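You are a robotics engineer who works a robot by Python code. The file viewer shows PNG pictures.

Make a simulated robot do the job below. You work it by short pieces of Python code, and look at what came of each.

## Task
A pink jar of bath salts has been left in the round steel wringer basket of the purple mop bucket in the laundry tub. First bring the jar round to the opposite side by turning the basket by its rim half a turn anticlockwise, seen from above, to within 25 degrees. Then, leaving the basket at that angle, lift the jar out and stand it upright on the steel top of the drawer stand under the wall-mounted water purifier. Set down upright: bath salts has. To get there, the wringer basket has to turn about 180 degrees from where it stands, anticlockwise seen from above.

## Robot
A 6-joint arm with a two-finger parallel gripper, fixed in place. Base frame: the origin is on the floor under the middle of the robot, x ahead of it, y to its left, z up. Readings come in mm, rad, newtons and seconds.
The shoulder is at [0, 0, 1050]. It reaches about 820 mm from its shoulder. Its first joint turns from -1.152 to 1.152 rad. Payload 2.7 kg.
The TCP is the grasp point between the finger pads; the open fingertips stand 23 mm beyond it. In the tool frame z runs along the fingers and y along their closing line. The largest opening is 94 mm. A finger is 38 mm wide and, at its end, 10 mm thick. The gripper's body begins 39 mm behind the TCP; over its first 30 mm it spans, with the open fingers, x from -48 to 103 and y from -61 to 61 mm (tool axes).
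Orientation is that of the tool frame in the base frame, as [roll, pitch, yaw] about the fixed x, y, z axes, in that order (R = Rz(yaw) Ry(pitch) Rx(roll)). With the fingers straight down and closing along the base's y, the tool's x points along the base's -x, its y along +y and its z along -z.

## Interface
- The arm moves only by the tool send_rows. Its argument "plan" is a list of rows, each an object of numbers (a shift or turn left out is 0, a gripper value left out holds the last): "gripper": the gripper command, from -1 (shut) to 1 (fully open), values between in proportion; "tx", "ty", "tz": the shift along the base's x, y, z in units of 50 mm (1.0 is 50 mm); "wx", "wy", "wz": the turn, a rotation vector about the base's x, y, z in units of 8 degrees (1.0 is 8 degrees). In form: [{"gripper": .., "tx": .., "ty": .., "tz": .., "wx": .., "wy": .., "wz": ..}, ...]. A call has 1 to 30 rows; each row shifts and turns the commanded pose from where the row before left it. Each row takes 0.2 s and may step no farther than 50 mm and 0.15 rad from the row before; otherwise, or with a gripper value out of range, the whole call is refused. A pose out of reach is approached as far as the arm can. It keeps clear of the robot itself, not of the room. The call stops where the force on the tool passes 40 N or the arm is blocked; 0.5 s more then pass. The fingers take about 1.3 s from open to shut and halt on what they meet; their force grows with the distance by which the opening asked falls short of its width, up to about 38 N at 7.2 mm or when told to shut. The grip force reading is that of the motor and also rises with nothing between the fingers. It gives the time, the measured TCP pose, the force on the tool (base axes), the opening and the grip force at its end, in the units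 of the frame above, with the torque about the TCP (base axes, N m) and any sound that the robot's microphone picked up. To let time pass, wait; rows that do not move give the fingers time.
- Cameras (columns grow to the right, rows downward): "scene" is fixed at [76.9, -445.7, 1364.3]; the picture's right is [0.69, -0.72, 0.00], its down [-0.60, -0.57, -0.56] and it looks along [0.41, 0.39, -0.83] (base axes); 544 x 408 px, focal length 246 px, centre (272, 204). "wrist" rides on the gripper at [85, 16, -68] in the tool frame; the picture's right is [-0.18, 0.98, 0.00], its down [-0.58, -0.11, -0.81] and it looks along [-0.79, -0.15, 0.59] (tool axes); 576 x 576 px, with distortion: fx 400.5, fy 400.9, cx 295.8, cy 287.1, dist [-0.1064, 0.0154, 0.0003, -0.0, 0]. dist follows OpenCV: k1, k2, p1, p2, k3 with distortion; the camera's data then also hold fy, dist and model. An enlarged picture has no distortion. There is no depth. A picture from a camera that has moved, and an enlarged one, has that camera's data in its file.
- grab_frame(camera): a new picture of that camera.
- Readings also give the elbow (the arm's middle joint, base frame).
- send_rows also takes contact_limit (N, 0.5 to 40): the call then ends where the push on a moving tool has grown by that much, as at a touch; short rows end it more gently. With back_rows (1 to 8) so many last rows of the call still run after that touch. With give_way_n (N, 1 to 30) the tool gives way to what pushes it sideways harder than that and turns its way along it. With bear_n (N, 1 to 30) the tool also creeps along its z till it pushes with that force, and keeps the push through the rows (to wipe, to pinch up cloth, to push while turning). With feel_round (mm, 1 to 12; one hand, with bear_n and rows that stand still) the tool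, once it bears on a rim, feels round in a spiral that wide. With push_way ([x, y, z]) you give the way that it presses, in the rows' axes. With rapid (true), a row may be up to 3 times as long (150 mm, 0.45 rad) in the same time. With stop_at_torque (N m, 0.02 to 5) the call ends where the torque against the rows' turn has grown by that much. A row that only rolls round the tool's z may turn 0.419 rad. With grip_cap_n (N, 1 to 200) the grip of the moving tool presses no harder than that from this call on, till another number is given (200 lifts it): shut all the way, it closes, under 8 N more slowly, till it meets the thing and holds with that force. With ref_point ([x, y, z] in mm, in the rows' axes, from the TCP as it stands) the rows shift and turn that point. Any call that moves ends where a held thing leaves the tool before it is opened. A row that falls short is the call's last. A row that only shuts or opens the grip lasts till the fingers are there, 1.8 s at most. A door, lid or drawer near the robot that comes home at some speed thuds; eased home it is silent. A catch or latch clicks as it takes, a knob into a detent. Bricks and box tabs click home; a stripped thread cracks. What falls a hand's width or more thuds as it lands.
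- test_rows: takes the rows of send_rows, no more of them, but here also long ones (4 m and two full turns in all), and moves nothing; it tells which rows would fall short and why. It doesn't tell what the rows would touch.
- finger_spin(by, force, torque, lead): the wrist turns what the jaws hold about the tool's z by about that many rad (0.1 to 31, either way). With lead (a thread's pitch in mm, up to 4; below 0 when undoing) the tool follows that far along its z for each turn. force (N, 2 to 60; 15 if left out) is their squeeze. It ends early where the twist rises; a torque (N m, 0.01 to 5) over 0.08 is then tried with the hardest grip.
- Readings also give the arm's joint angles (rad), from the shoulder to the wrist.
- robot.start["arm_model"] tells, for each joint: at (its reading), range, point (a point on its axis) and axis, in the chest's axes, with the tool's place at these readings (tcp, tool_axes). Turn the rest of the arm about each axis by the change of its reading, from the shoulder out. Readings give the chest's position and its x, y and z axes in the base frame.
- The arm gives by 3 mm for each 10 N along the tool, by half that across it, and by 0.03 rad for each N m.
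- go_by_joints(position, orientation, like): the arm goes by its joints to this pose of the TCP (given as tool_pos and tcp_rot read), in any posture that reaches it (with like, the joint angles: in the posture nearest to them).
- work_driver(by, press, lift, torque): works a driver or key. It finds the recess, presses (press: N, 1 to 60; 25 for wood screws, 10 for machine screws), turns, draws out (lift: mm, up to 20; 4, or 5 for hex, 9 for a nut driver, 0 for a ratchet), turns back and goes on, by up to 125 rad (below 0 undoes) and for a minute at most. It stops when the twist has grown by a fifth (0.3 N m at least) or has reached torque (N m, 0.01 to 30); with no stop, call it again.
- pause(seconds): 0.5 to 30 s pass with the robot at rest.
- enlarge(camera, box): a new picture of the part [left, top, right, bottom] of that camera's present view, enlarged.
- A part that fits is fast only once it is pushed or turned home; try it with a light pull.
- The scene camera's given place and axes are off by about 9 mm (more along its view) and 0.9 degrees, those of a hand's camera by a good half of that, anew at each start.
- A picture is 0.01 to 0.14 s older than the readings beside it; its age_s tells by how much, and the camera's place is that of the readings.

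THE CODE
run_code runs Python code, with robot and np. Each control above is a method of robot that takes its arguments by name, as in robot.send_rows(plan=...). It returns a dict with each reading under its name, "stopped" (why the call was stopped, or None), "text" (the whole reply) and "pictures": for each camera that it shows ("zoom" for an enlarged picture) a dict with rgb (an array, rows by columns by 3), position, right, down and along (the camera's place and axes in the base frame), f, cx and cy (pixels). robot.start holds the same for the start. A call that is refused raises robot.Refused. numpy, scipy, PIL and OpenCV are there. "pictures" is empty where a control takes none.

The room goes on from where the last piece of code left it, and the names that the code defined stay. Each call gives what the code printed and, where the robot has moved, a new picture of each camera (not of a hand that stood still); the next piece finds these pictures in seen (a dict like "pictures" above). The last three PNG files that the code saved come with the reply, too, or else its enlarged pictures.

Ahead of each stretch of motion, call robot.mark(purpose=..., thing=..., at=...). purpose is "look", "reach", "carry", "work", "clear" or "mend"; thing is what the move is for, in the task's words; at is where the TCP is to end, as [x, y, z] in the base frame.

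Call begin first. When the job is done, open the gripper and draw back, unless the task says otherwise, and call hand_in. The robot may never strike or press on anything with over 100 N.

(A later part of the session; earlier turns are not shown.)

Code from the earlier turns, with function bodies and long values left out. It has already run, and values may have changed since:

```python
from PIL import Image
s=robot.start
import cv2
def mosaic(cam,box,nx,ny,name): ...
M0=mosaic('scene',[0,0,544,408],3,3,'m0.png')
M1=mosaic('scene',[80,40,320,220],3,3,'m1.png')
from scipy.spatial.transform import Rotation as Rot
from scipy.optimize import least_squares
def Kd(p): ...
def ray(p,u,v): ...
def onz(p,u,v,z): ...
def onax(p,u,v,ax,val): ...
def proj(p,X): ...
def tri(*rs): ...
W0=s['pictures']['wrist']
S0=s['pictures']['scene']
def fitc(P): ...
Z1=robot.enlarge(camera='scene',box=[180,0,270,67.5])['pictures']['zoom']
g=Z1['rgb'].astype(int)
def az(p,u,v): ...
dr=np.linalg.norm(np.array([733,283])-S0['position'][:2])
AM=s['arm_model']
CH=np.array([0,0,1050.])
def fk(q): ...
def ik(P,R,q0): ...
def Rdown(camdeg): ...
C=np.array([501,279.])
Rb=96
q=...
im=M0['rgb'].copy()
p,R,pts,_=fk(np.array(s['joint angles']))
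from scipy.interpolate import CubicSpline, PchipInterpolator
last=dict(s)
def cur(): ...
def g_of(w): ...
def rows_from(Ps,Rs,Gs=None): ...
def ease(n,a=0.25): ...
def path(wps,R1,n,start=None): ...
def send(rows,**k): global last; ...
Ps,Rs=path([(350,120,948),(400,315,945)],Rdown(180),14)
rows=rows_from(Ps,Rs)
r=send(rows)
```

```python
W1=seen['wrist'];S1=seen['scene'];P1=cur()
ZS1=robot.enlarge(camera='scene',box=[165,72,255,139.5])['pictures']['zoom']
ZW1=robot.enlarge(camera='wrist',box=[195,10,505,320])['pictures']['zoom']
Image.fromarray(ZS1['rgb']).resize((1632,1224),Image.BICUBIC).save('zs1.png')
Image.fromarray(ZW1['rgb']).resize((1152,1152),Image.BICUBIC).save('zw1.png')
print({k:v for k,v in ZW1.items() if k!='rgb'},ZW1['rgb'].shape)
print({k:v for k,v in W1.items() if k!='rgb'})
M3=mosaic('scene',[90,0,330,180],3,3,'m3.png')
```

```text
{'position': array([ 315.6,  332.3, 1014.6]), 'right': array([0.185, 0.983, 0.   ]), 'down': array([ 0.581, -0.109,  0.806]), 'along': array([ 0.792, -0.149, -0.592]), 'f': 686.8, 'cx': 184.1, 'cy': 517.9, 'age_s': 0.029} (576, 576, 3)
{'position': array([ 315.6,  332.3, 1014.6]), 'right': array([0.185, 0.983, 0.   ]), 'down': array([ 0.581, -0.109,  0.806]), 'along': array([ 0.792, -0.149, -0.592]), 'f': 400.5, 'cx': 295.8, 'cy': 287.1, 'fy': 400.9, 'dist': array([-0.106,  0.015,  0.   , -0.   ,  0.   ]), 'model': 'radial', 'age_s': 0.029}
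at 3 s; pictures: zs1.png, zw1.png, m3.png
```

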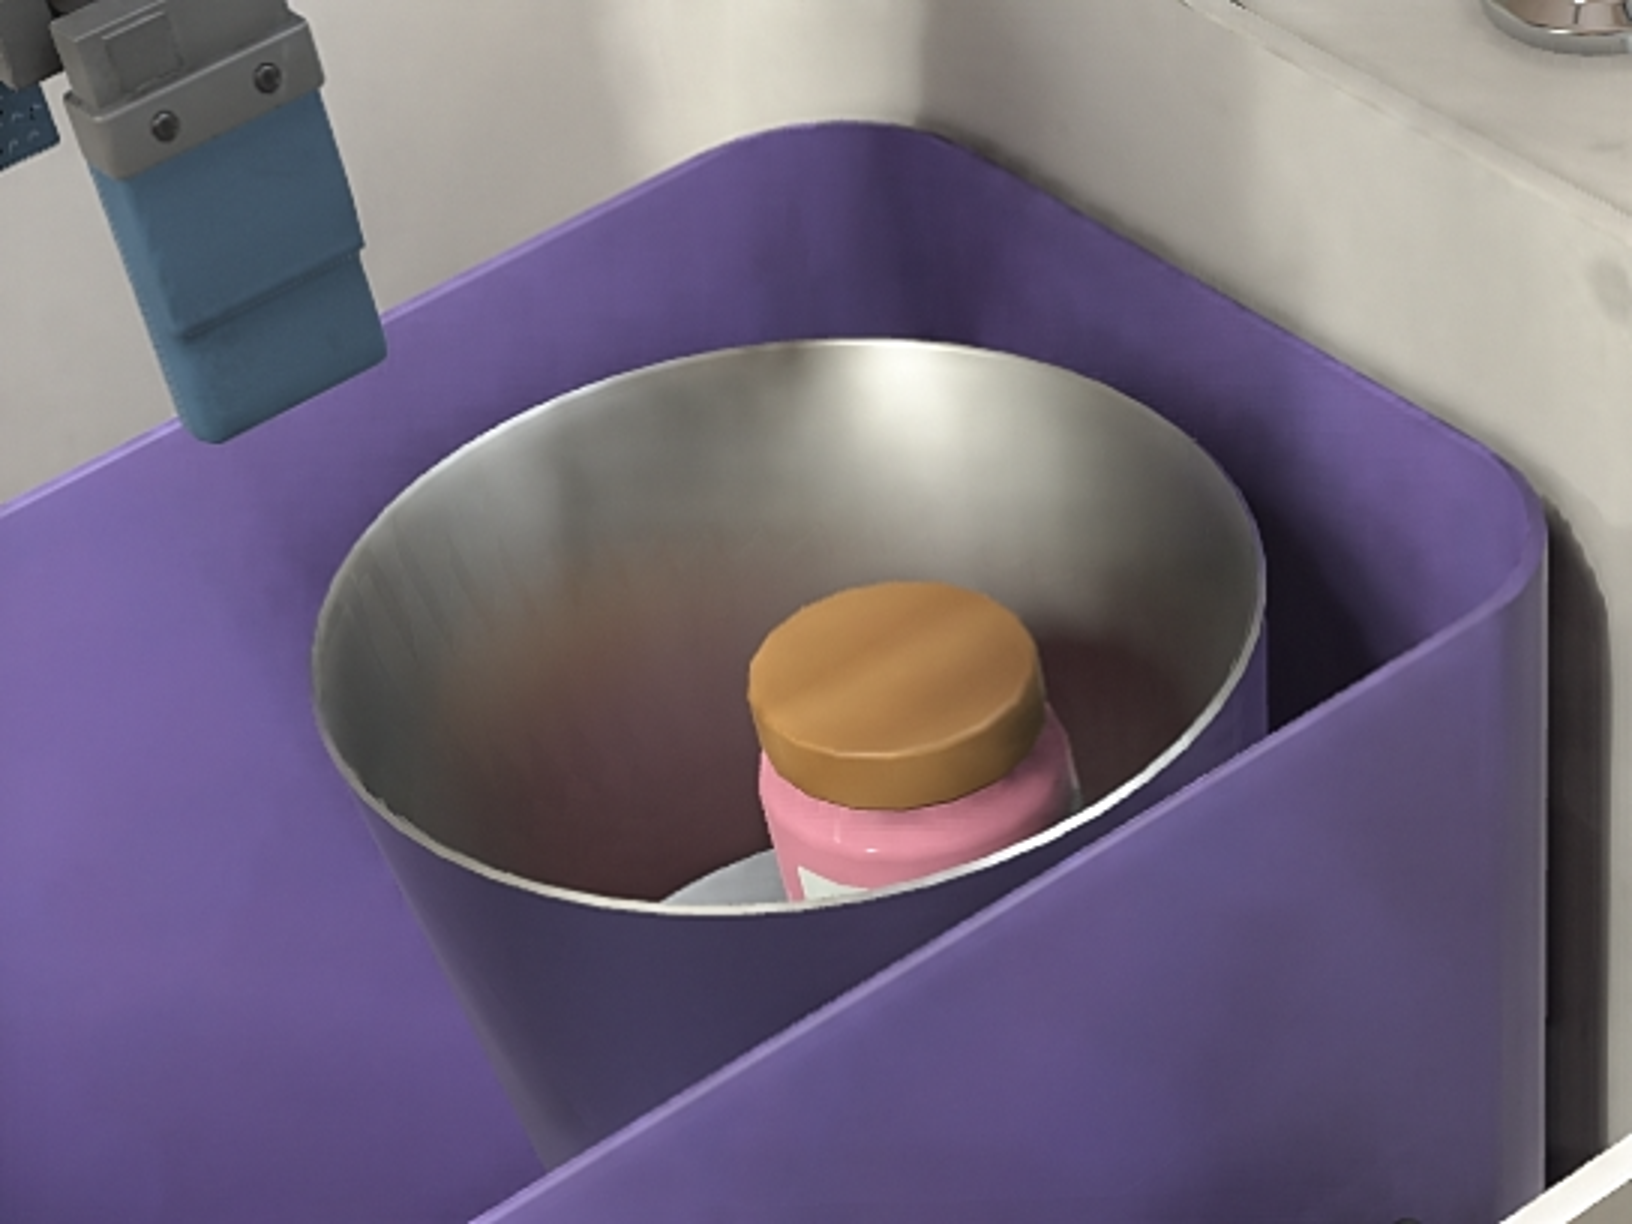

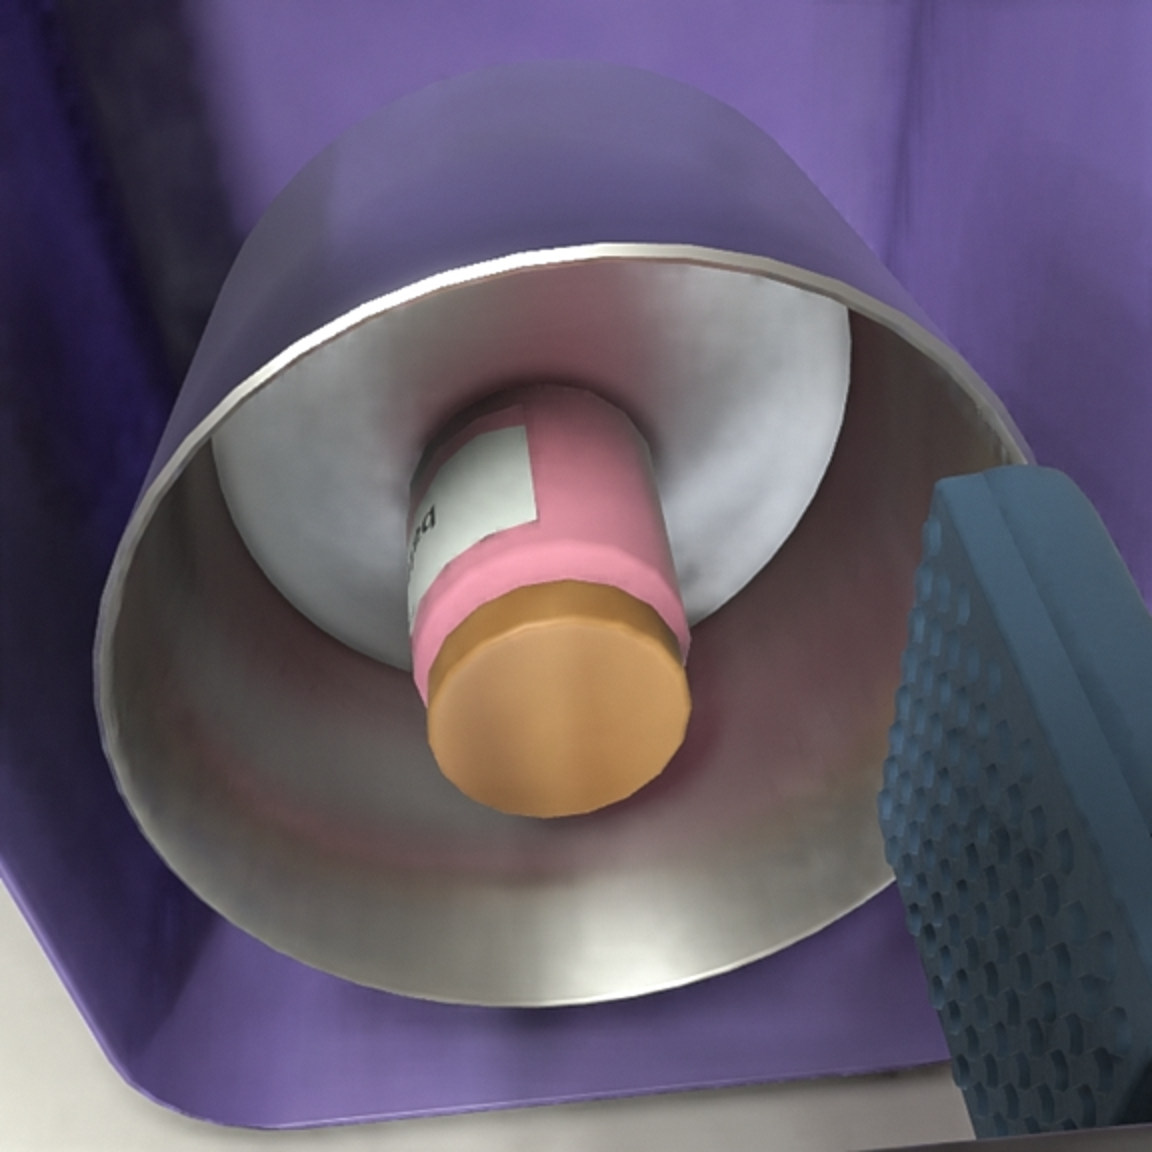

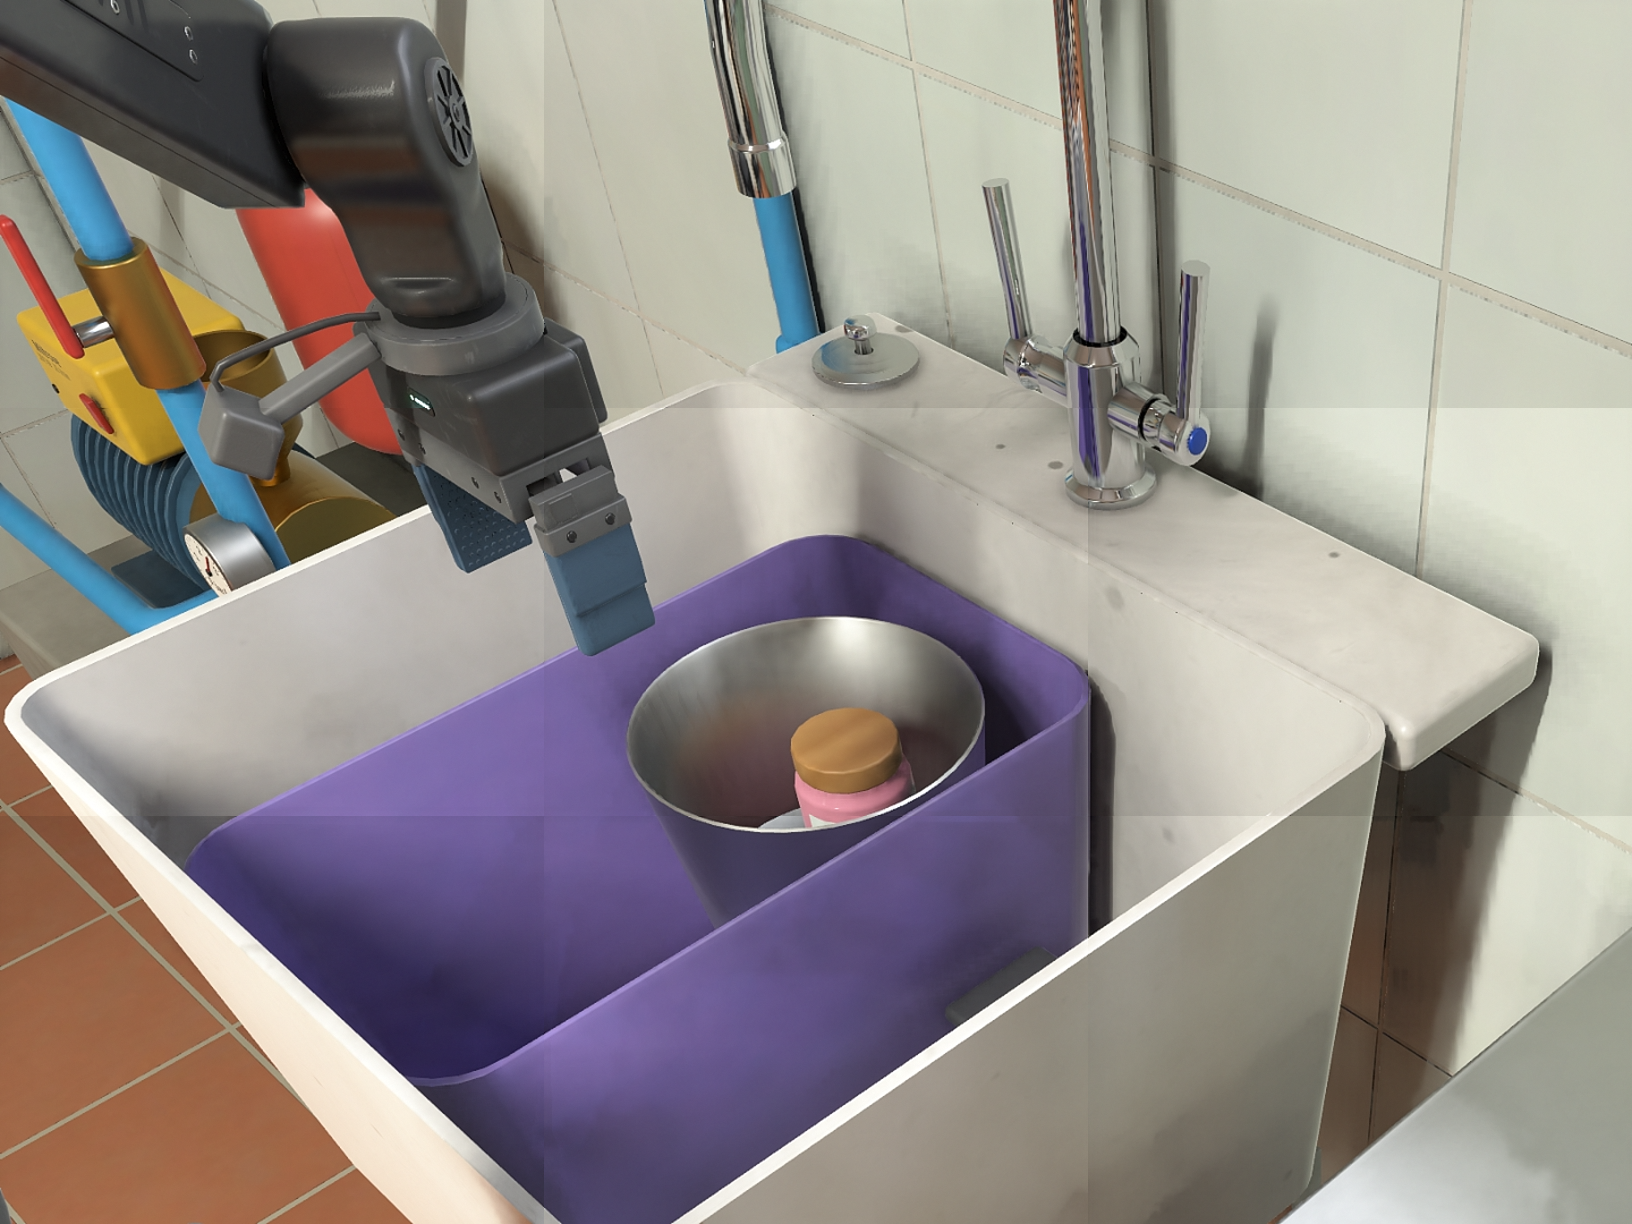

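```python
from scipy.ndimage import map_coordinates, gaussian_filter
rimS=np.array([(870,341),(740,350),(620,378),(500,425),(400,495),(340,572),(315,660),(335,752),(400,825),(500,876),(620,904),(730,910),(860,897),(1000,856),(1100,808),(1200,727),(1255,630),(1258,545),(1220,462),(1140,402),(1020,357)])/3
rimW=np.array([(620,250),(500,266),(400,297),(300,348),(220,413),(160,487),(118,575),(101,680),(120,780),(170,867),(260,941),(380,990),(520,1005),(660,989),(780,946),(880,886),(1015,445),(940,352),(850,295),(740,260)])/2
lidS=np.array([(910,582),(820,600),(765,645),(750,690),(785,735),(870,755),(960,738),(1020,695),(1036,655),(1000,607)])/3
lidW=np.array([(570,618),(490,638),(440,685),(428,730),(455,785),(550,817),(630,798),(680,745),(690,700),(655,640)])/2
for z in [800,810,820,830,840]:
    print(z,'rim S',fitc([onz(ZS1,u,v,z) for u,v in rimS]),'W',fitc([onz(ZW1,u,v,z) for u,v in rimW]))
for z in [770,780,790,800,810]:
    print(z,'lid S',fitc([onz(ZS1,u,v,z) for u,v in lidS]),'W',fitc([onz(ZW1,u,v,z) for u,v in lidW]))
a=robot.enlarge(camera='wrist',box=[20,160,260,400])['pictures']['zoom'];ZFa=a
b=robot.enlarge(camera='wrist',box=[336,100,576,340])['pictures']['zoom'];ZFb=b
Image.fromarray(np.hstack([a['rgb'],b['rgb']])).resize((1728,864),Image.BICUBIC).save('f.png')
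```

```text
800 rim S (array([519.842, 313.448,  99.943]), np.float64(0.9815090581537902)) W (array([507.11 , 335.767,  92.059]), np.float64(0.748254978367072))
810 rim S (array([511.993, 299.995,  98.172]), np.float64(0.9641156667612023)) W (array([498.186, 335.605,  87.769]), np.float64(0.713387551721695))
820 rim S (array([504.143, 286.542,  96.401]), np.float64(0.9467222759560201)) W (array([489.262, 335.444,  83.479]), np.float64(0.6785201247909498))
830 rim S (array([496.294, 273.089,  94.63 ]), np.float64(0.9293288848291468)) W (array([480.338, 335.282,  79.189]), np.float64(0.6436526983756181))
840 rim S (array([488.444, 259.636,  92.859]), np.float64(0.9119354940019804)) W (array([471.414, 335.121,  74.899]), np.float64(0.6087852716038356))
770 lid S (array([544.942, 320.375,  31.158]), np.float64(0.7850894865117368)) W (array([532.587, 336.155,  29.82 ]), np.float64(0.6184009199378231))
780 lid S (array([537.067, 307.485,  30.634]), np.float64(0.771879163557923)) W (array([523.716, 335.997,  28.601]), np.float64(0.5931187891401279))
790 lid S (array([529.191, 294.594,  30.109]), np.float64(0.7586688408303175)) W (array([514.845, 335.839,  27.382]), np.float64(0.5678366583743184))
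800 lid S (array([521.316, 281.704,  29.585]), np.float64(0.7454585179527022)) W (array([505.974, 335.682,  26.163]), np.float64(0.5425545276318005))
810 lid S (array([513.44 , 268.814,  29.061]), np.float64(0.7322481951200537)) W (array([497.103, 335.524,  24.944]), np.float64(0.5172723968990418))
at 3 s; pictures: f.png
```

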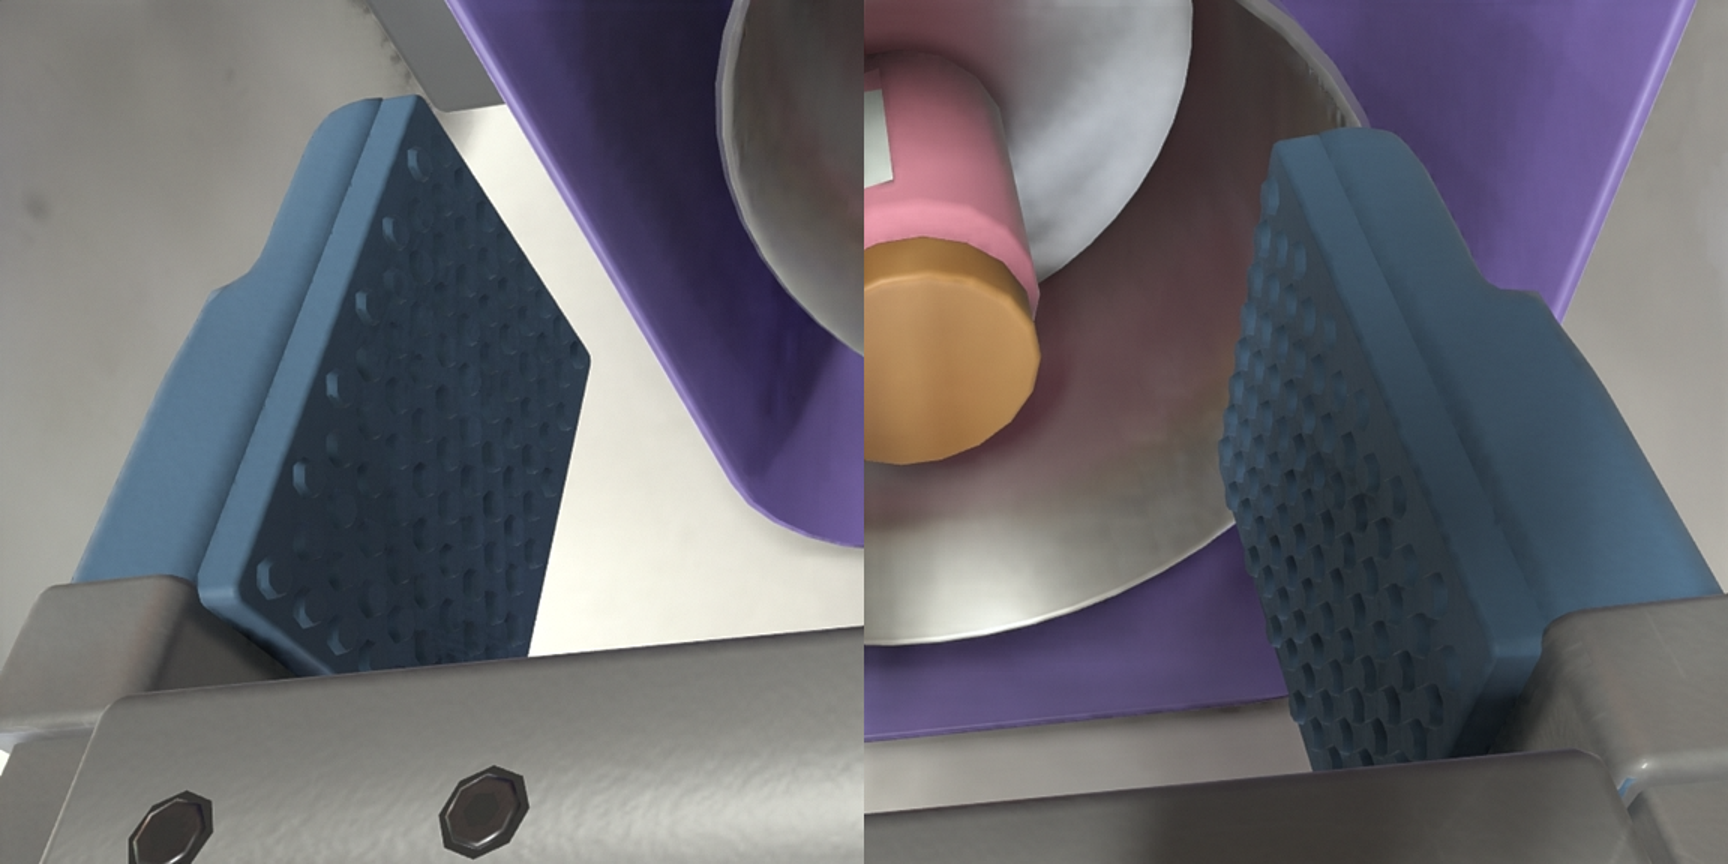

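```python
P0=(np.array(s['tool_pos']),Rot.from_euler('xyz',s['tcp_rot']).as_matrix())
def adjS(p,x):
    q=dict(p);R=Rot.from_rotvec(np.radians(x[3:6])).as_matrix()
    q['position']=p['position']+x[:3]
    for k in('right','down','along'):q[k]=R@p[k]
    return q
def adjW(p,pose,x):
    q=dict(p);Rt=pose[1];R=Rot.from_rotvec(Rt@np.radians(x[3:6])).as_matrix()
    q['position']=p['position']+Rt@x[:3]
    for k in('right','down','along'):q[k]=R@p[k]
    return q
def T(pose,v): return pose[0]+np.atleast_2d(v)@pose[1].T
for W,P in((W0,P0),(W1,P1)): print(P[1].T@(W['position']-P[0]))
def circ_res(p,px,c):
    a=np.linspace(0,2*np.pi,361);U=proj(p,np.c_[c[0]+c[3]*np.cos(a),c[1]+c[3]*np.sin(a),np.full(361,c[2])])
    out=[]
    for u in px:
        i=np.argmin(np.linalg.norm((U[1:]+U[:-1])/2-u,axis=1));t=U[i+1]-U[i];t/=np.linalg.norm(t)
        d=u-U[i];out.append(d[0]*t[1]-d[1]*t[0])
    return np.array(out)
def line_res(p,px,A,B):
    n=np.cross(np.array(A)-p['position'],np.array(B)-p['position']);n/=np.linalg.norm(n)
    return np.array([ray(p,u,v)[1]@n*p['f'] for u,v in px])
extra=[]
def res(x,verbose=False):
    xs,xw,rim,lid,g,bk=x[:6],x[6:12],x[12:16],x[16:20],x[20:29],x[29:34]
    xr,y1,y2,zr,xf,yf,zf,px_,pz_=g
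    o={}
    o['prior']=np.r_[xs[:3]/6,xs[3:]/.55,xw[:3]/3,xw[3:]/.32,(px_-18.5)/.7,(pz_-22.7)/.7]
    sc=[(xr,y2,zr),(xr,y1,zr),(xr,-y1,zr),(xr,-y2,zr)];fs=[(xf,-yf,zf),(-xf,-yf,zf)]
    o['s0']=(proj(adjS(M1,xs),T(P0,sc+fs+[(px_,47,pz_)]))-.5-[(1007,689),(1042,714),(1129,775),(1167,803),(1254,845),(1295,812),(1036,813)]).ravel()/3
    o['s1']=(proj(adjS(M3,xs),T(P1,sc[2:]+fs+[(px_,47,pz_),(-px_,47,pz_)]))-.5-[(475,482),(498,497),(571,537),(610,519),(468,573),(532,544)]).ravel()/2
    o['w']=(proj(adjW(W1,P1,xw),T(P1,sc))-.5-[(519,361),(404,372),(149,391),(63,395)]).ravel()/2
    o['wa']=(proj(adjW(ZFa,P1,xw),T(P1,[(px_,-47.1,pz_),(-px_,-47.1,pz_)]))-np.array([(418,95),(591,358)])/1.5).ravel()/5
    o['wb']=(proj(adjW(ZFb,P1,xw),T(P1,[(px_,47.1,pz_),(-px_,47.1,pz_)]))-np.array([(1274-864,143),(1221-864,463)])/1.5).ravel()/5
    o['rimS']=circ_res(adjS(ZS1,xs),rimS,rim)/1.5;o['rimW']=circ_res(adjW(ZW1,P1,xw),rimW,rim)/1.5
    o['lidS']=circ_res(adjS(ZS1,xs),lidS,lid)/2;o['lidW']=circ_res(adjW(ZW1,P1,xw),lidW,lid)/2
    yl,yr,xb,zb,an=bk;e=np.array([np.cos(an),np.sin(an),0]);n=np.array([-e[1],e[0],0])
    L=np.array([525,yl,zb]);Rr=np.array([525,yr,zb]);B=np.array([xb,335,zb])
    S=adjS(ZS1,xs)
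    o['bk']=np.r_[line_res(S,np.array([(0,510),(400,315),(690,162)])/3,L,L+e),line_res(S,np.array([(480,1222),(1000,905),(1480,613)])/3,Rr,Rr+e),line_res(S,np.array([(1000,172),(1450,428)])/3,B,B+n),
       line_res(adjW(ZFa,P1,xw),np.array([(452,0),(730,468)])/1.5,Rr,Rr+e),line_res(adjW(ZFb,P1,xw),np.array([(1691-864,0),(1565-864,305)])/1.5,L,L+e),line_res(adjW(ZW1,P1,xw),np.array([(300,1126),(940,1061)])/2,B,B+n)]/2
    for i,f in enumerate(extra):o['e%d'%i]=f(x)
    if verbose:
        for k,v in o.items():print(k,np.round(v,1))
    return np.concatenate(list(o.values()))
x0=np.r_[np.zeros(12),525,335,783,100,545,335,760,31,22,30,50,-45,10,62,-33,18.5,22.7,470,200,650,780,0]
def solve(x0):
    r=least_squares(res,x0,diff_step=None);sd=np.sqrt(np.diag(np.linalg.inv(r.jac.T@r.jac)));x=r.x
    res(x,True)
    for n,sl in(('scene',slice(0,6)),('wrist',slice(6,12)),('rim',slice(12,16)),('lid',slice(16,20)),('g',slice(20,29)),('bucket',slice(29,34)),('more',slice(34,None))):print(n,x[sl],'+-',sd[sl])
    return x
X=solve(x0)
```

```text
[ 85.11  16.11 -67.41]
[ 83.81  16.91 -68.41]
prior [-0.3 -1.2  1.2  0.3  1.2 -0.2  0.5 -0.6 -1.4 -0.7 -1.5 -0.7 -0.2  0.5]
s0 [ 0.2 -0.1  0.  -0.2  0.1  0.3 -0.  -0.1 -0.1  0.3  0.3  0.5  0.5  0. ]
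s1 [ 0.1  0.  -0.2 -0.1 -0.2 -0.1 -0.4 -0.2 -0.5 -0.4 -0.2 -1. ]
w [ 0.  -0.2 -0.1 -0.1  0.  -0.  -0.1  0.2]
wa [ 0.5 -0.   0.2 -0. ]
wb [-0.7 -0.3 -0.6  0. ]
rimS [ 0.1 -0.  -0.1 -0.9 -1.  -0.6 -0.1 -0.3 -0.5 -0.2 -0.1 -0.2 -0.2  0.1 -0.2 -0.3 -0.1 -0.  -1.  -0.3 -0.2]
rimW [-0.4 -0.  -0.1 -0.5 -0.1  0.4  0.9  0.8  0.5 -0.5 -0.3 -0.3  0.3  0.1  0.5  0.7  1.2  0.4 -0.  -0.3]
lidS [ 0.  -0.1  0.5  0.1  0.1  0.2  0.2  0.2 -0.1  0.6]
lidW [ 0.2 -0.2 -0.3 -0.2  0.3  0.1 -0.7 -0.  -0.  -0.2]
bk [-0.2  0.6 -0.  -0.2 -0.1  0.1 -0.1  0.3  0.3 -0.3 -0.3  0.2 -0.4  0.1]
scene [-1.888 -6.965  7.283  0.141  0.667 -0.102] +- [2.108 1.12  2.855 0.131 0.163 0.093]
wrist [ 1.554 -1.801 -4.174 -0.23  -0.493 -0.224] +- [0.555 0.414 0.875 0.152 0.156 0.223]
rim [529.644 336.603 781.799 103.135] +- [0.92  0.805 1.24  0.364]
lid [551.088 336.567 756.075  32.271] +- [1.231 1.002 1.526 0.323]
g [ 25.289  21.52   39.268 -47.295   9.995  62.662 -32.256  18.335  23.026] +- [0.603 0.301 0.423 0.839 0.512 1.225 1.172 0.33  0.679]
bucket [470.052 204.659 656.599 798.651   0.003] +- [1.338 0.926 1.919 1.287 0.006]
more [] +- []
at 3 s; pictures: none, as the robot has not moved
```

```python
xs,xw=X[:6],X[6:12]
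C=X[12:14].copy();zr=X[14]
def rimpose(th,lam,r=100.3,dz=2,C_=None):
    c=C if C_ is None else C_
    a=np.radians(th);e=np.array([np.cos(a),np.sin(a),0])
    return np.r_[c,zr+dz]+r*e, Rot.from_rotvec(-e*np.radians(lam)).as_matrix()@Rdown(th+90)
q=np.array(last['joint angles'])
for th in range(105,286,15):
    lam=17+(4-17)*(th-105)/180
    P,R=rimpose(th,lam);q=ik(P,R,q);pts=fk(q)[2];print(th,round(lam,1),q,pts[5],np.linalg.norm(pts[5]-CH).round())
print('spout',onax(adjS(Z1,xs),138,167,1,270),'tap base',onz(adjS(M1,xs),1178,215,858))
print('wrist top',onax(adjS(M3,xs),370,17,1,315),'wrist axis',fk(np.array(last['joint angles']))[2][5])
Wc=adjW(ZW1,P1,xw)
flo=np.array([(213,450),(240,535),(290,603),(350,647),(405,668),(700,618),(770,557),(825,465),(850,370),(848,312)])/2
for z in[660,670,680,690]:print('floor',z,fitc([onz(Wc,u,v,z) for u,v in flo]),'jar foot',fitc([onz(Wc,u,v,z) for u,v in np.array([(420,465),(450,422),(500,392),(550,385),(600,397),(645,440)])/2]))
for z in[715,720,725,730,735]:print('shoulder',z,fitc([onz(Wc,u,v,z) for u,v in np.array([(413,660),(420,610),(460,570),(520,546),(580,543),(640,562),(680,602),(690,640)])/2]))
for z in[735,740,745]:print('lid low',z,fitc([onz(Wc,u,v,z) for u,v in np.array([(428,690),(445,635),(500,596),(570,580),(630,592),(672,627),(686,665)])/2]))
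```

```text
105 17.0 [-0.823  1.412  0.     0.675 -0.216  0.813  0.69 ] [455.127 420.49  948.29 ] 628.0
120 15.9 [-0.82   1.284  0.     0.93  -0.13   0.665  0.389] [438.663 399.911 949.214] 602.0
135 14.8 [-0.807  1.199  0.     1.093 -0.01   0.59   0.029] [427.605 376.43  950.078] 578.0
150 13.8 [-0.782  1.139  0.     1.205  0.116  0.569 -0.356] [422.361 351.399 950.883] 558.0
165 12.7 [-0.746  1.099  0.     1.279  0.213  0.586 -0.731] [423.019 326.191 951.627] 543.0
180 11.6 [-0.703  1.075  0.     1.323  0.264  0.628 -1.073] [429.358 302.132 952.309] 534.0
195 10.5 [-0.656  1.068  0.     1.337  0.269  0.684 -1.381] [440.882 280.436 952.931] 531.0
210 9.4 [-0.611  1.076  0.     1.318  0.242  0.747 -1.662] [456.851 262.152 953.491] 535.0
225 8.3 [-0.569  1.1    0.     1.268  0.196  0.814 -1.925] [476.337 248.122 953.991] 546.0
240 7.2 [-0.534  1.14   0.     1.184  0.143  0.884 -2.178] [498.272 238.953 954.43 ] 561.0
255 6.2 [-0.508  1.197  0.     1.065  0.091  0.959 -2.427] [521.503 234.998 954.808] 580.0
270 5.1 [-0.491  1.275  0.     0.903  0.048  1.043 -2.676] [544.85  236.355 955.125] 601.0
285 4.0 [-0.483  1.385  0.     0.675  0.017  1.15  -2.927] [567.155 242.869 955.381] 624.0
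spout [ 535.793  270.    1065.894] tap base [731.268 281.487 858.   ]
wrist top [ 409.456  315.    1144.611] wrist axis [ 400.689  315.922 1118.197]
floor 660 (array([530.274, 336.829,  87.223]), np.float64(0.3917330175818563)) jar foot (array([551.842, 337.403,  35.12 ]), np.float64(0.0926793090799265))
floor 670 (array([524.247, 336.653,  84.792]), np.float64(0.3808143940558324)) jar foot (array([545.214, 337.21 ,  34.141]), np.float64(0.09009609437515564))
floor 680 (array([518.22 , 336.477,  82.361]), np.float64(0.36989577093061143)) jar foot (array([538.586, 337.018,  33.162]), np.float64(0.08751287973034039))
floor 690 (array([512.193, 336.3  ,  79.93 ]), np.float64(0.3589771478085453)) jar foot (array([531.958, 336.826,  32.184]), np.float64(0.08492966516512013))
shoulder 715 (array([564.919, 336.086,  38.109]), np.float64(1.2831291012214123))
shoulder 720 (array([560.79 , 335.994,  37.482]), np.float64(1.2620093801377834))
shoulder 725 (array([556.661, 335.902,  36.855]), np.float64(1.2408896585460525))
shoulder 730 (array([552.531, 335.81 ,  36.228]), np.float64(1.2197699372640756))
shoulder 735 (array([548.402, 335.718,  35.6  ]), np.float64(1.1986502160197148))
lid low 735 (array([557.786, 337.048,  33.624]), np.float64(0.6920274557537098))
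lid low 740 (array([553.491, 336.933,  33.032]), np.float64(0.6798342180242187))
lid low 745 (array([549.197, 336.817,  32.439]), np.float64(0.6676409807061461))
at 3 s; pictures: none, as the robot has not moved
```

```python
Pg,Rg=rimpose(105,17)
Ppre=Pg-48*Rg[:,2]
Ps,Rs=path([(460,395,895),Ppre],Rg,10)
rows=rows_from(Ps,Rs,[g_of(20)]*11)
print(robot.test_rows(plan=rows)['text'])
robot.mark(purpose='reach',thing='rim of the wringer basket',at=[float(v) for v in Pg])
r=send(rows);print(Ppre,Rot.from_matrix(Rg).as_euler('xyz'))
```

```text
every row is in reach
clock: 5.6
tool_pos: [490.6, 430.6, 827.0]
tcp_rot: [-3.137, 0.293, -2.882]
force: [1.4, -0.2, -0.6]
ft_torque: [-0.01, 0.05, 0.0]
width: 20.3
finger_force: 0.1
joint angles: [-0.834, 1.251, 0.0, 0.862, -0.227, 0.794, 0.716]
elbow: [208.8, 231.6, 1122.1]
joints allow a turn about the tool's z of: [2.269, -3.665]
chest position: [-0.5, 0.6, 1050.7]
chest axes: [[1.0, 0.0, 0.0], [0.0, 1.0, 0.0], [0.0, 0.0, 1.0]]
stopped: None
[490.128 429.853 829.701] [-3.142  0.297 -2.88 ]
at 6 s; pictures: scene, wrist
```

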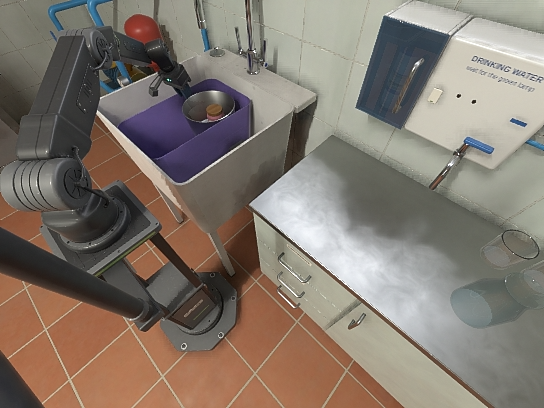

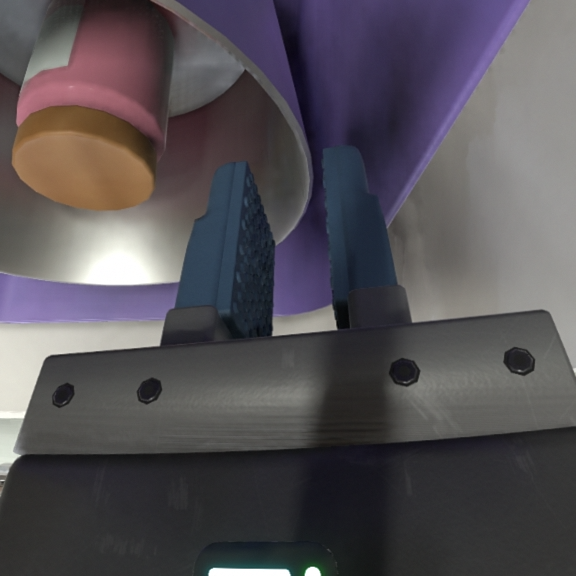

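```python
W2=seen['wrist']
gf=robot.grab_frame(camera='wrist');print(gf['text']);print({k:v for k,v in gf['pictures']['wrist'].items() if k!='rgb'})
P2=cur();print(P2[1].T@(W2['position']-P2[0]))
ZW2=robot.enlarge(camera='wrist',box=[0,0,340,340])['pictures']['zoom']
def drawc(im,p,c,k,col=(0,255,0),n=72):
    a=np.linspace(0,2*np.pi,n,endpoint=False)
    for u,v in proj(p,np.c_[c[0]+c[3]*np.cos(a),c[1]+c[3]*np.sin(a),np.full(n,c[2])]):
        if abs(u)<3000 and abs(v)<3000: cv2.circle(im,(int(round(u*k-.5)),int(round(v*k-.5))),1,col,-1)
im=cv2.resize(ZW2['rgb'],None,fx=2,fy=2,interpolation=cv2.INTER_CUBIC)
pc=adjW(ZW2,P2,xw)
drawc(im,pc,X[12:16],2);drawc(im,pc,X[16:20],2,n=36);drawc(im,pc,[529.6,336.6,661,87],2)
Image.fromarray(im).save('o2.png')
ZS2=robot.enlarge(camera='scene',box=[145,55,245,130])['pictures']['zoom']
Image.fromarray(ZS2['rgb']).resize((1088,816),Image.BICUBIC).save('zs2.png')
```

```text
taken
{'position': array([388.9, 418.8, 867.4]), 'right': array([-0.079,  0.996,  0.049]), 'down': array([ 0.34 , -0.019,  0.94 ]), 'along': array([ 0.937,  0.091, -0.337]), 'f': 400.5, 'cx': 295.8, 'cy': 287.1, 'fy': 400.9, 'dist': array([-0.106,  0.015,  0.   , -0.   ,  0.   ]), 'model': 'radial', 'age_s': 0.047}
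[ 85.335  14.388 -68.009]
at 6 s; pictures: o2.png, zs2.png
```

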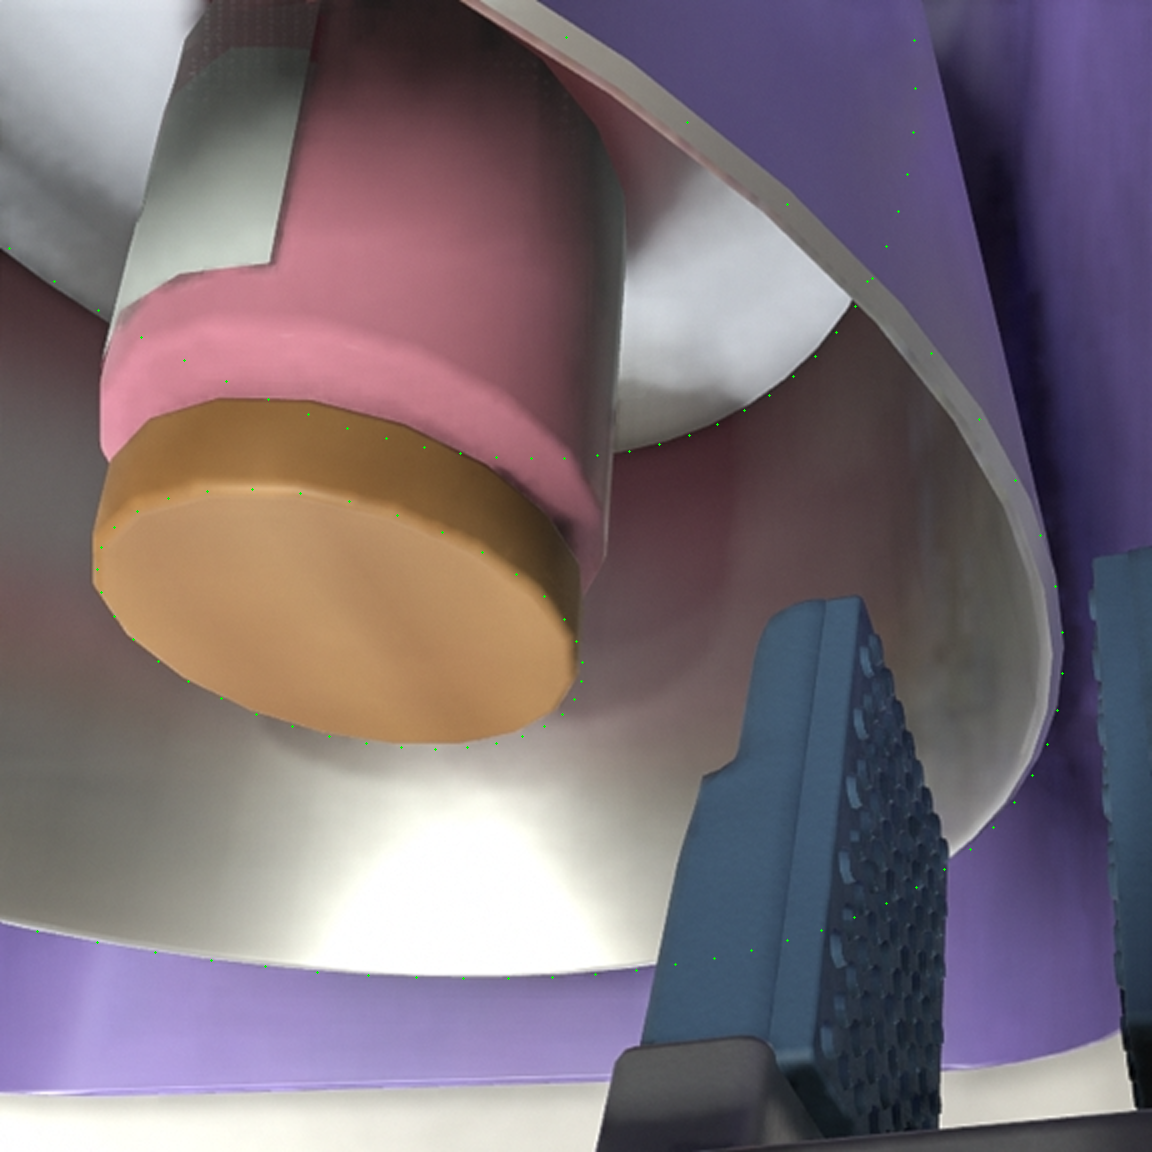

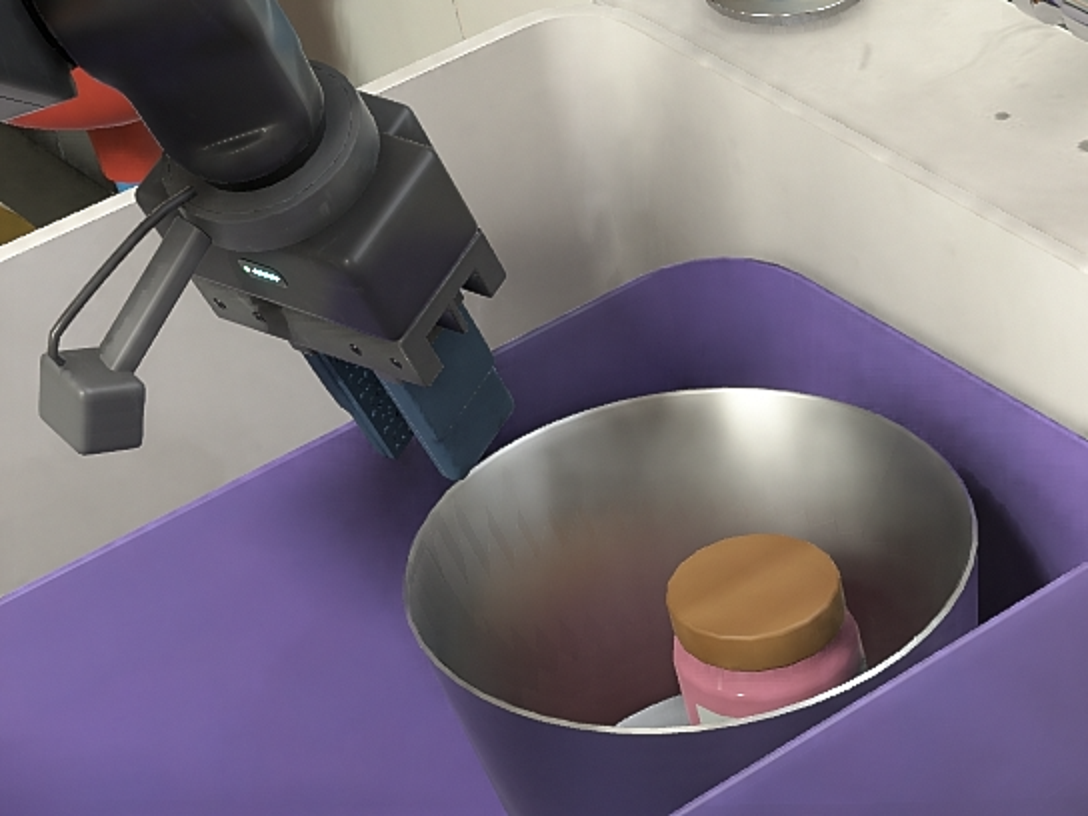

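```python
cmd=[Ppre+np.array([400,315,945])-P1[0],Rg.copy()]
def send(rows,**k):
    global last,cmd
    last=robot.send_rows(plan=rows,**k)
    if last['stopped'] is None:
        for r in rows:
            cmd[0]=cmd[0]+50*np.array([r.get(a,0) for a in('tx','ty','tz')])
            cmd[1]=Rot.from_rotvec(np.radians(8*np.array([r.get(a,0) for a in('wx','wy','wz')]))).as_matrix()@cmd[1]
    else: cmd=list(cur())
    print('\n'.join(l for l in last['text'].split('\n') if not l.startswith(('chest','elbow'))));print('stopped:',last['stopped'],'cmd',cmd[0]);return last
Ps,Rs=path([Pg],Rg,6,start=cmd)
r=send(rows_from(Ps,Rs),contact_limit=8)
if r['stopped'] is None:
    r=send([dict(gripper=-1)],grip_cap_n=12)
```

```text
clock: 8.1
tool_pos: [504.7, 430.8, 782.9]
tcp_rot: [-3.137, 0.293, -2.884]
force: [-0.1, 0.5, 0.1]
ft_torque: [-0.07, -0.04, 0.03]
width: 20.3
finger_force: 0.1
joint angles: [-0.82, 1.415, 0.0, 0.672, -0.216, 0.819, 0.691]
joints allow a turn about the tool's z of: [2.269, -3.665]
stopped: None cmd [503.684 433.485 783.799]
clock: 9.5
tool_pos: [502.4, 431.8, 783.6]
tcp_rot: [-3.138, 0.292, -2.885]
force: [-2.1, 3.1, 0.3]
mean force: [-0.46, 1.43, -0.05]
ft_torque: [-0.1, -0.03, -0.12]
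width: 9.8
finger_force: 9.7
joint angles: [-0.822, 1.417, 0.0, 0.668, -0.218, 0.822, 0.696]
joints allow a turn about the tool's z of: [2.269, -3.665]
stopped: None cmd [503.684 433.485 783.799]
at 10 s; pictures: scene, wrist
```

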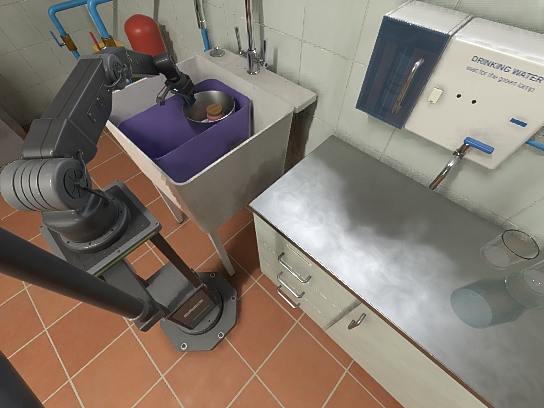

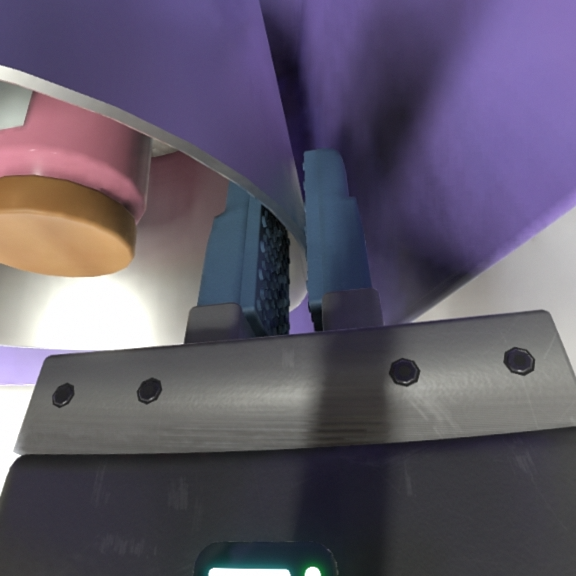

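```python
W3=seen['wrist'];P3=cur()
def lam_of(th): return 17+(4-17)*(th-105)/180
def arc(th0,th1,n,a=0.2):
    PR=[rimpose(t,lam_of(t)) for t in th0+(th1-th0)*ease(n,a)]
    return rows_from([p for p,_ in PR],[r for _,r in PR])
print(robot.test_rows(plan=arc(105,285,30))['text'])
robot.mark(purpose='work',thing='wringer basket, half a turn anticlockwise by its rim',at=[float(v) for v in rimpose(285,4)[0]])
r=send(arc(105,155,10))
```

```text
every row is in reach
clock: 12.2
tool_pos: [439.1, 377.4, 784.1]
tcp_rot: [-3.134, 0.238, -2.014]
force: [-2.1, -1.8, 3.5]
ft_torque: [-0.17, -0.38, -0.26]
width: 9.3
finger_force: 23.2
joint angles: [-0.771, 1.121, 0.0, 1.243, 0.138, 0.559, -0.466]
joints allow a turn about the tool's z of: [3.491, -2.443]
stopped: None cmd [438.741 378.991 783.799]
at 12 s; pictures: scene, wrist
```

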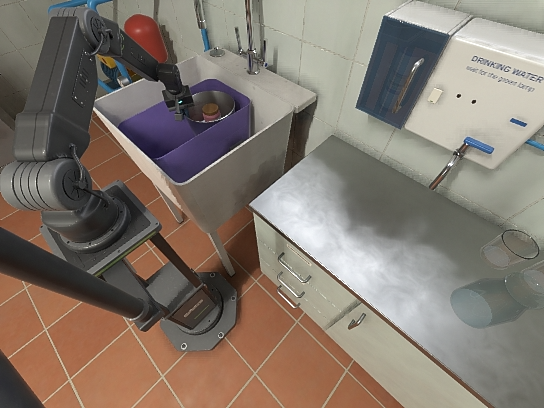

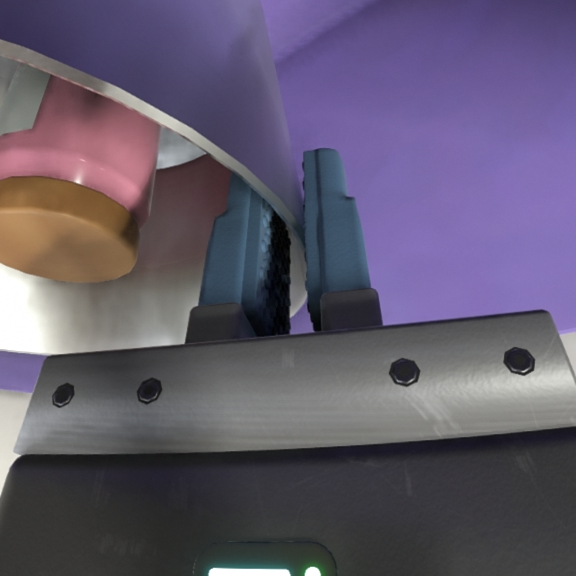

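```python
def scene_check(name,ang):
    Z=robot.enlarge(camera='scene',box=[165,72,255,139.5])['pictures']['zoom']
    im=cv2.resize(Z['rgb'],None,fx=2,fy=2,interpolation=cv2.INTER_CUBIC);pc=adjS(Z,xs)
    a=np.radians(ang);j=C+21.45*np.array([np.cos(a),np.sin(a)])
    drawc(im,pc,X[12:16],2);drawc(im,pc,[j[0],j[1],X[18],X[19]],2,n=36)
    for u,v in np.array([(400,315),(690,162),(1000,905),(1480,613),(1000,172),(1450,428)])/1.5: cv2.circle(im,(int(u),int(v)),2,(255,255,0),-1)
    Image.fromarray(im).save(name);return Z
Z=scene_check('c1.png',50)
```

```text
at 12 s; pictures: c1.png
```

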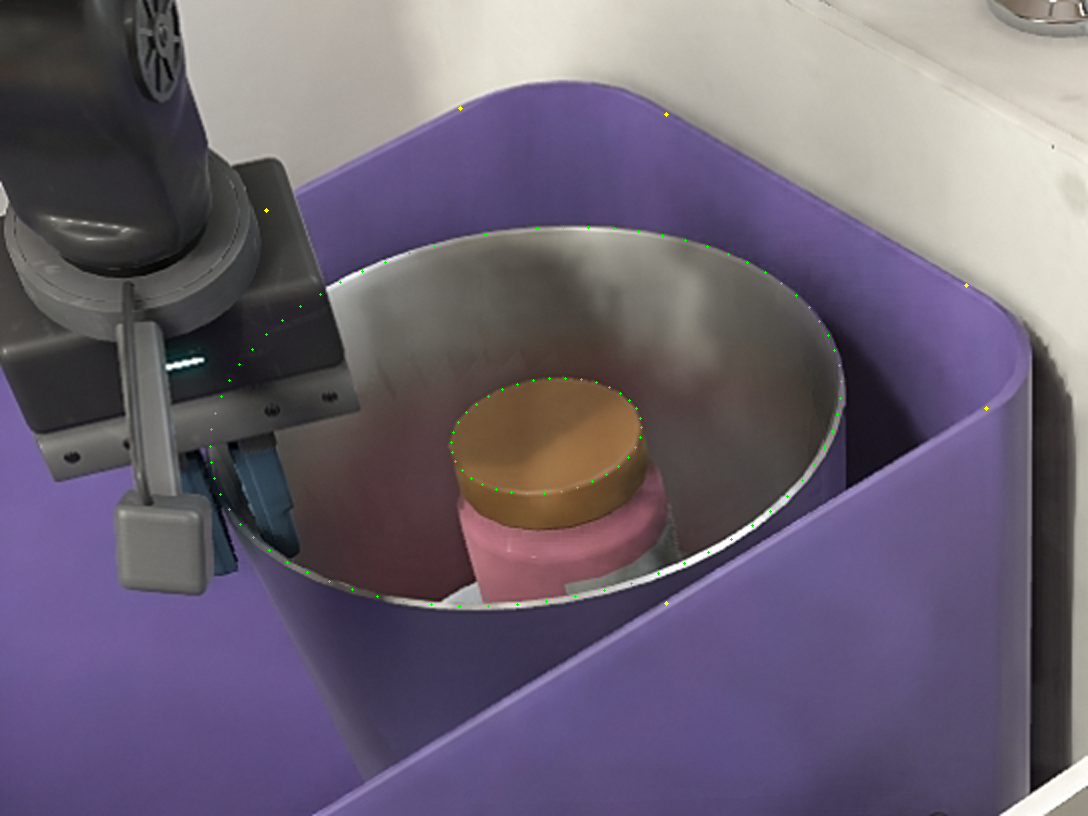

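```python
r=send(arc(155,285,24))
Z=scene_check('c2.png',180)
M4=mosaic('scene',[110,0,310,150],2,2,'m4.png')
```

```text
clock: 17.5
tool_pos: [547.1, 237.0, 783.8]
tcp_rot: [-3.084, 0.035, 0.171]
force: [-0.7, -2.5, -0.1]
ft_torque: [0.66, -0.43, -0.59]
width: 8.9
finger_force: 19.2
joint angles: [-0.471, 1.302, 0.0, 0.836, 0.079, 1.021, -2.882]
joints allow a turn about the tool's z of: [5.76, 0.0]
stops so far: 1, the hardest at 41 N
stopped in row 24: the force on the tool passed its limit at 41 N (the readings are from after the stop); the commanded pose is now the measured one
stopped: stopped in row 24: the force on the tool passed its limit at 41 N (the readings are from after the stop); the commanded pose is now the measured one cmd [547.1 237.  783.8]
at 18 s; hardest force stop 41 N; pictures: scene, wrist, c2.png, m4.png
```

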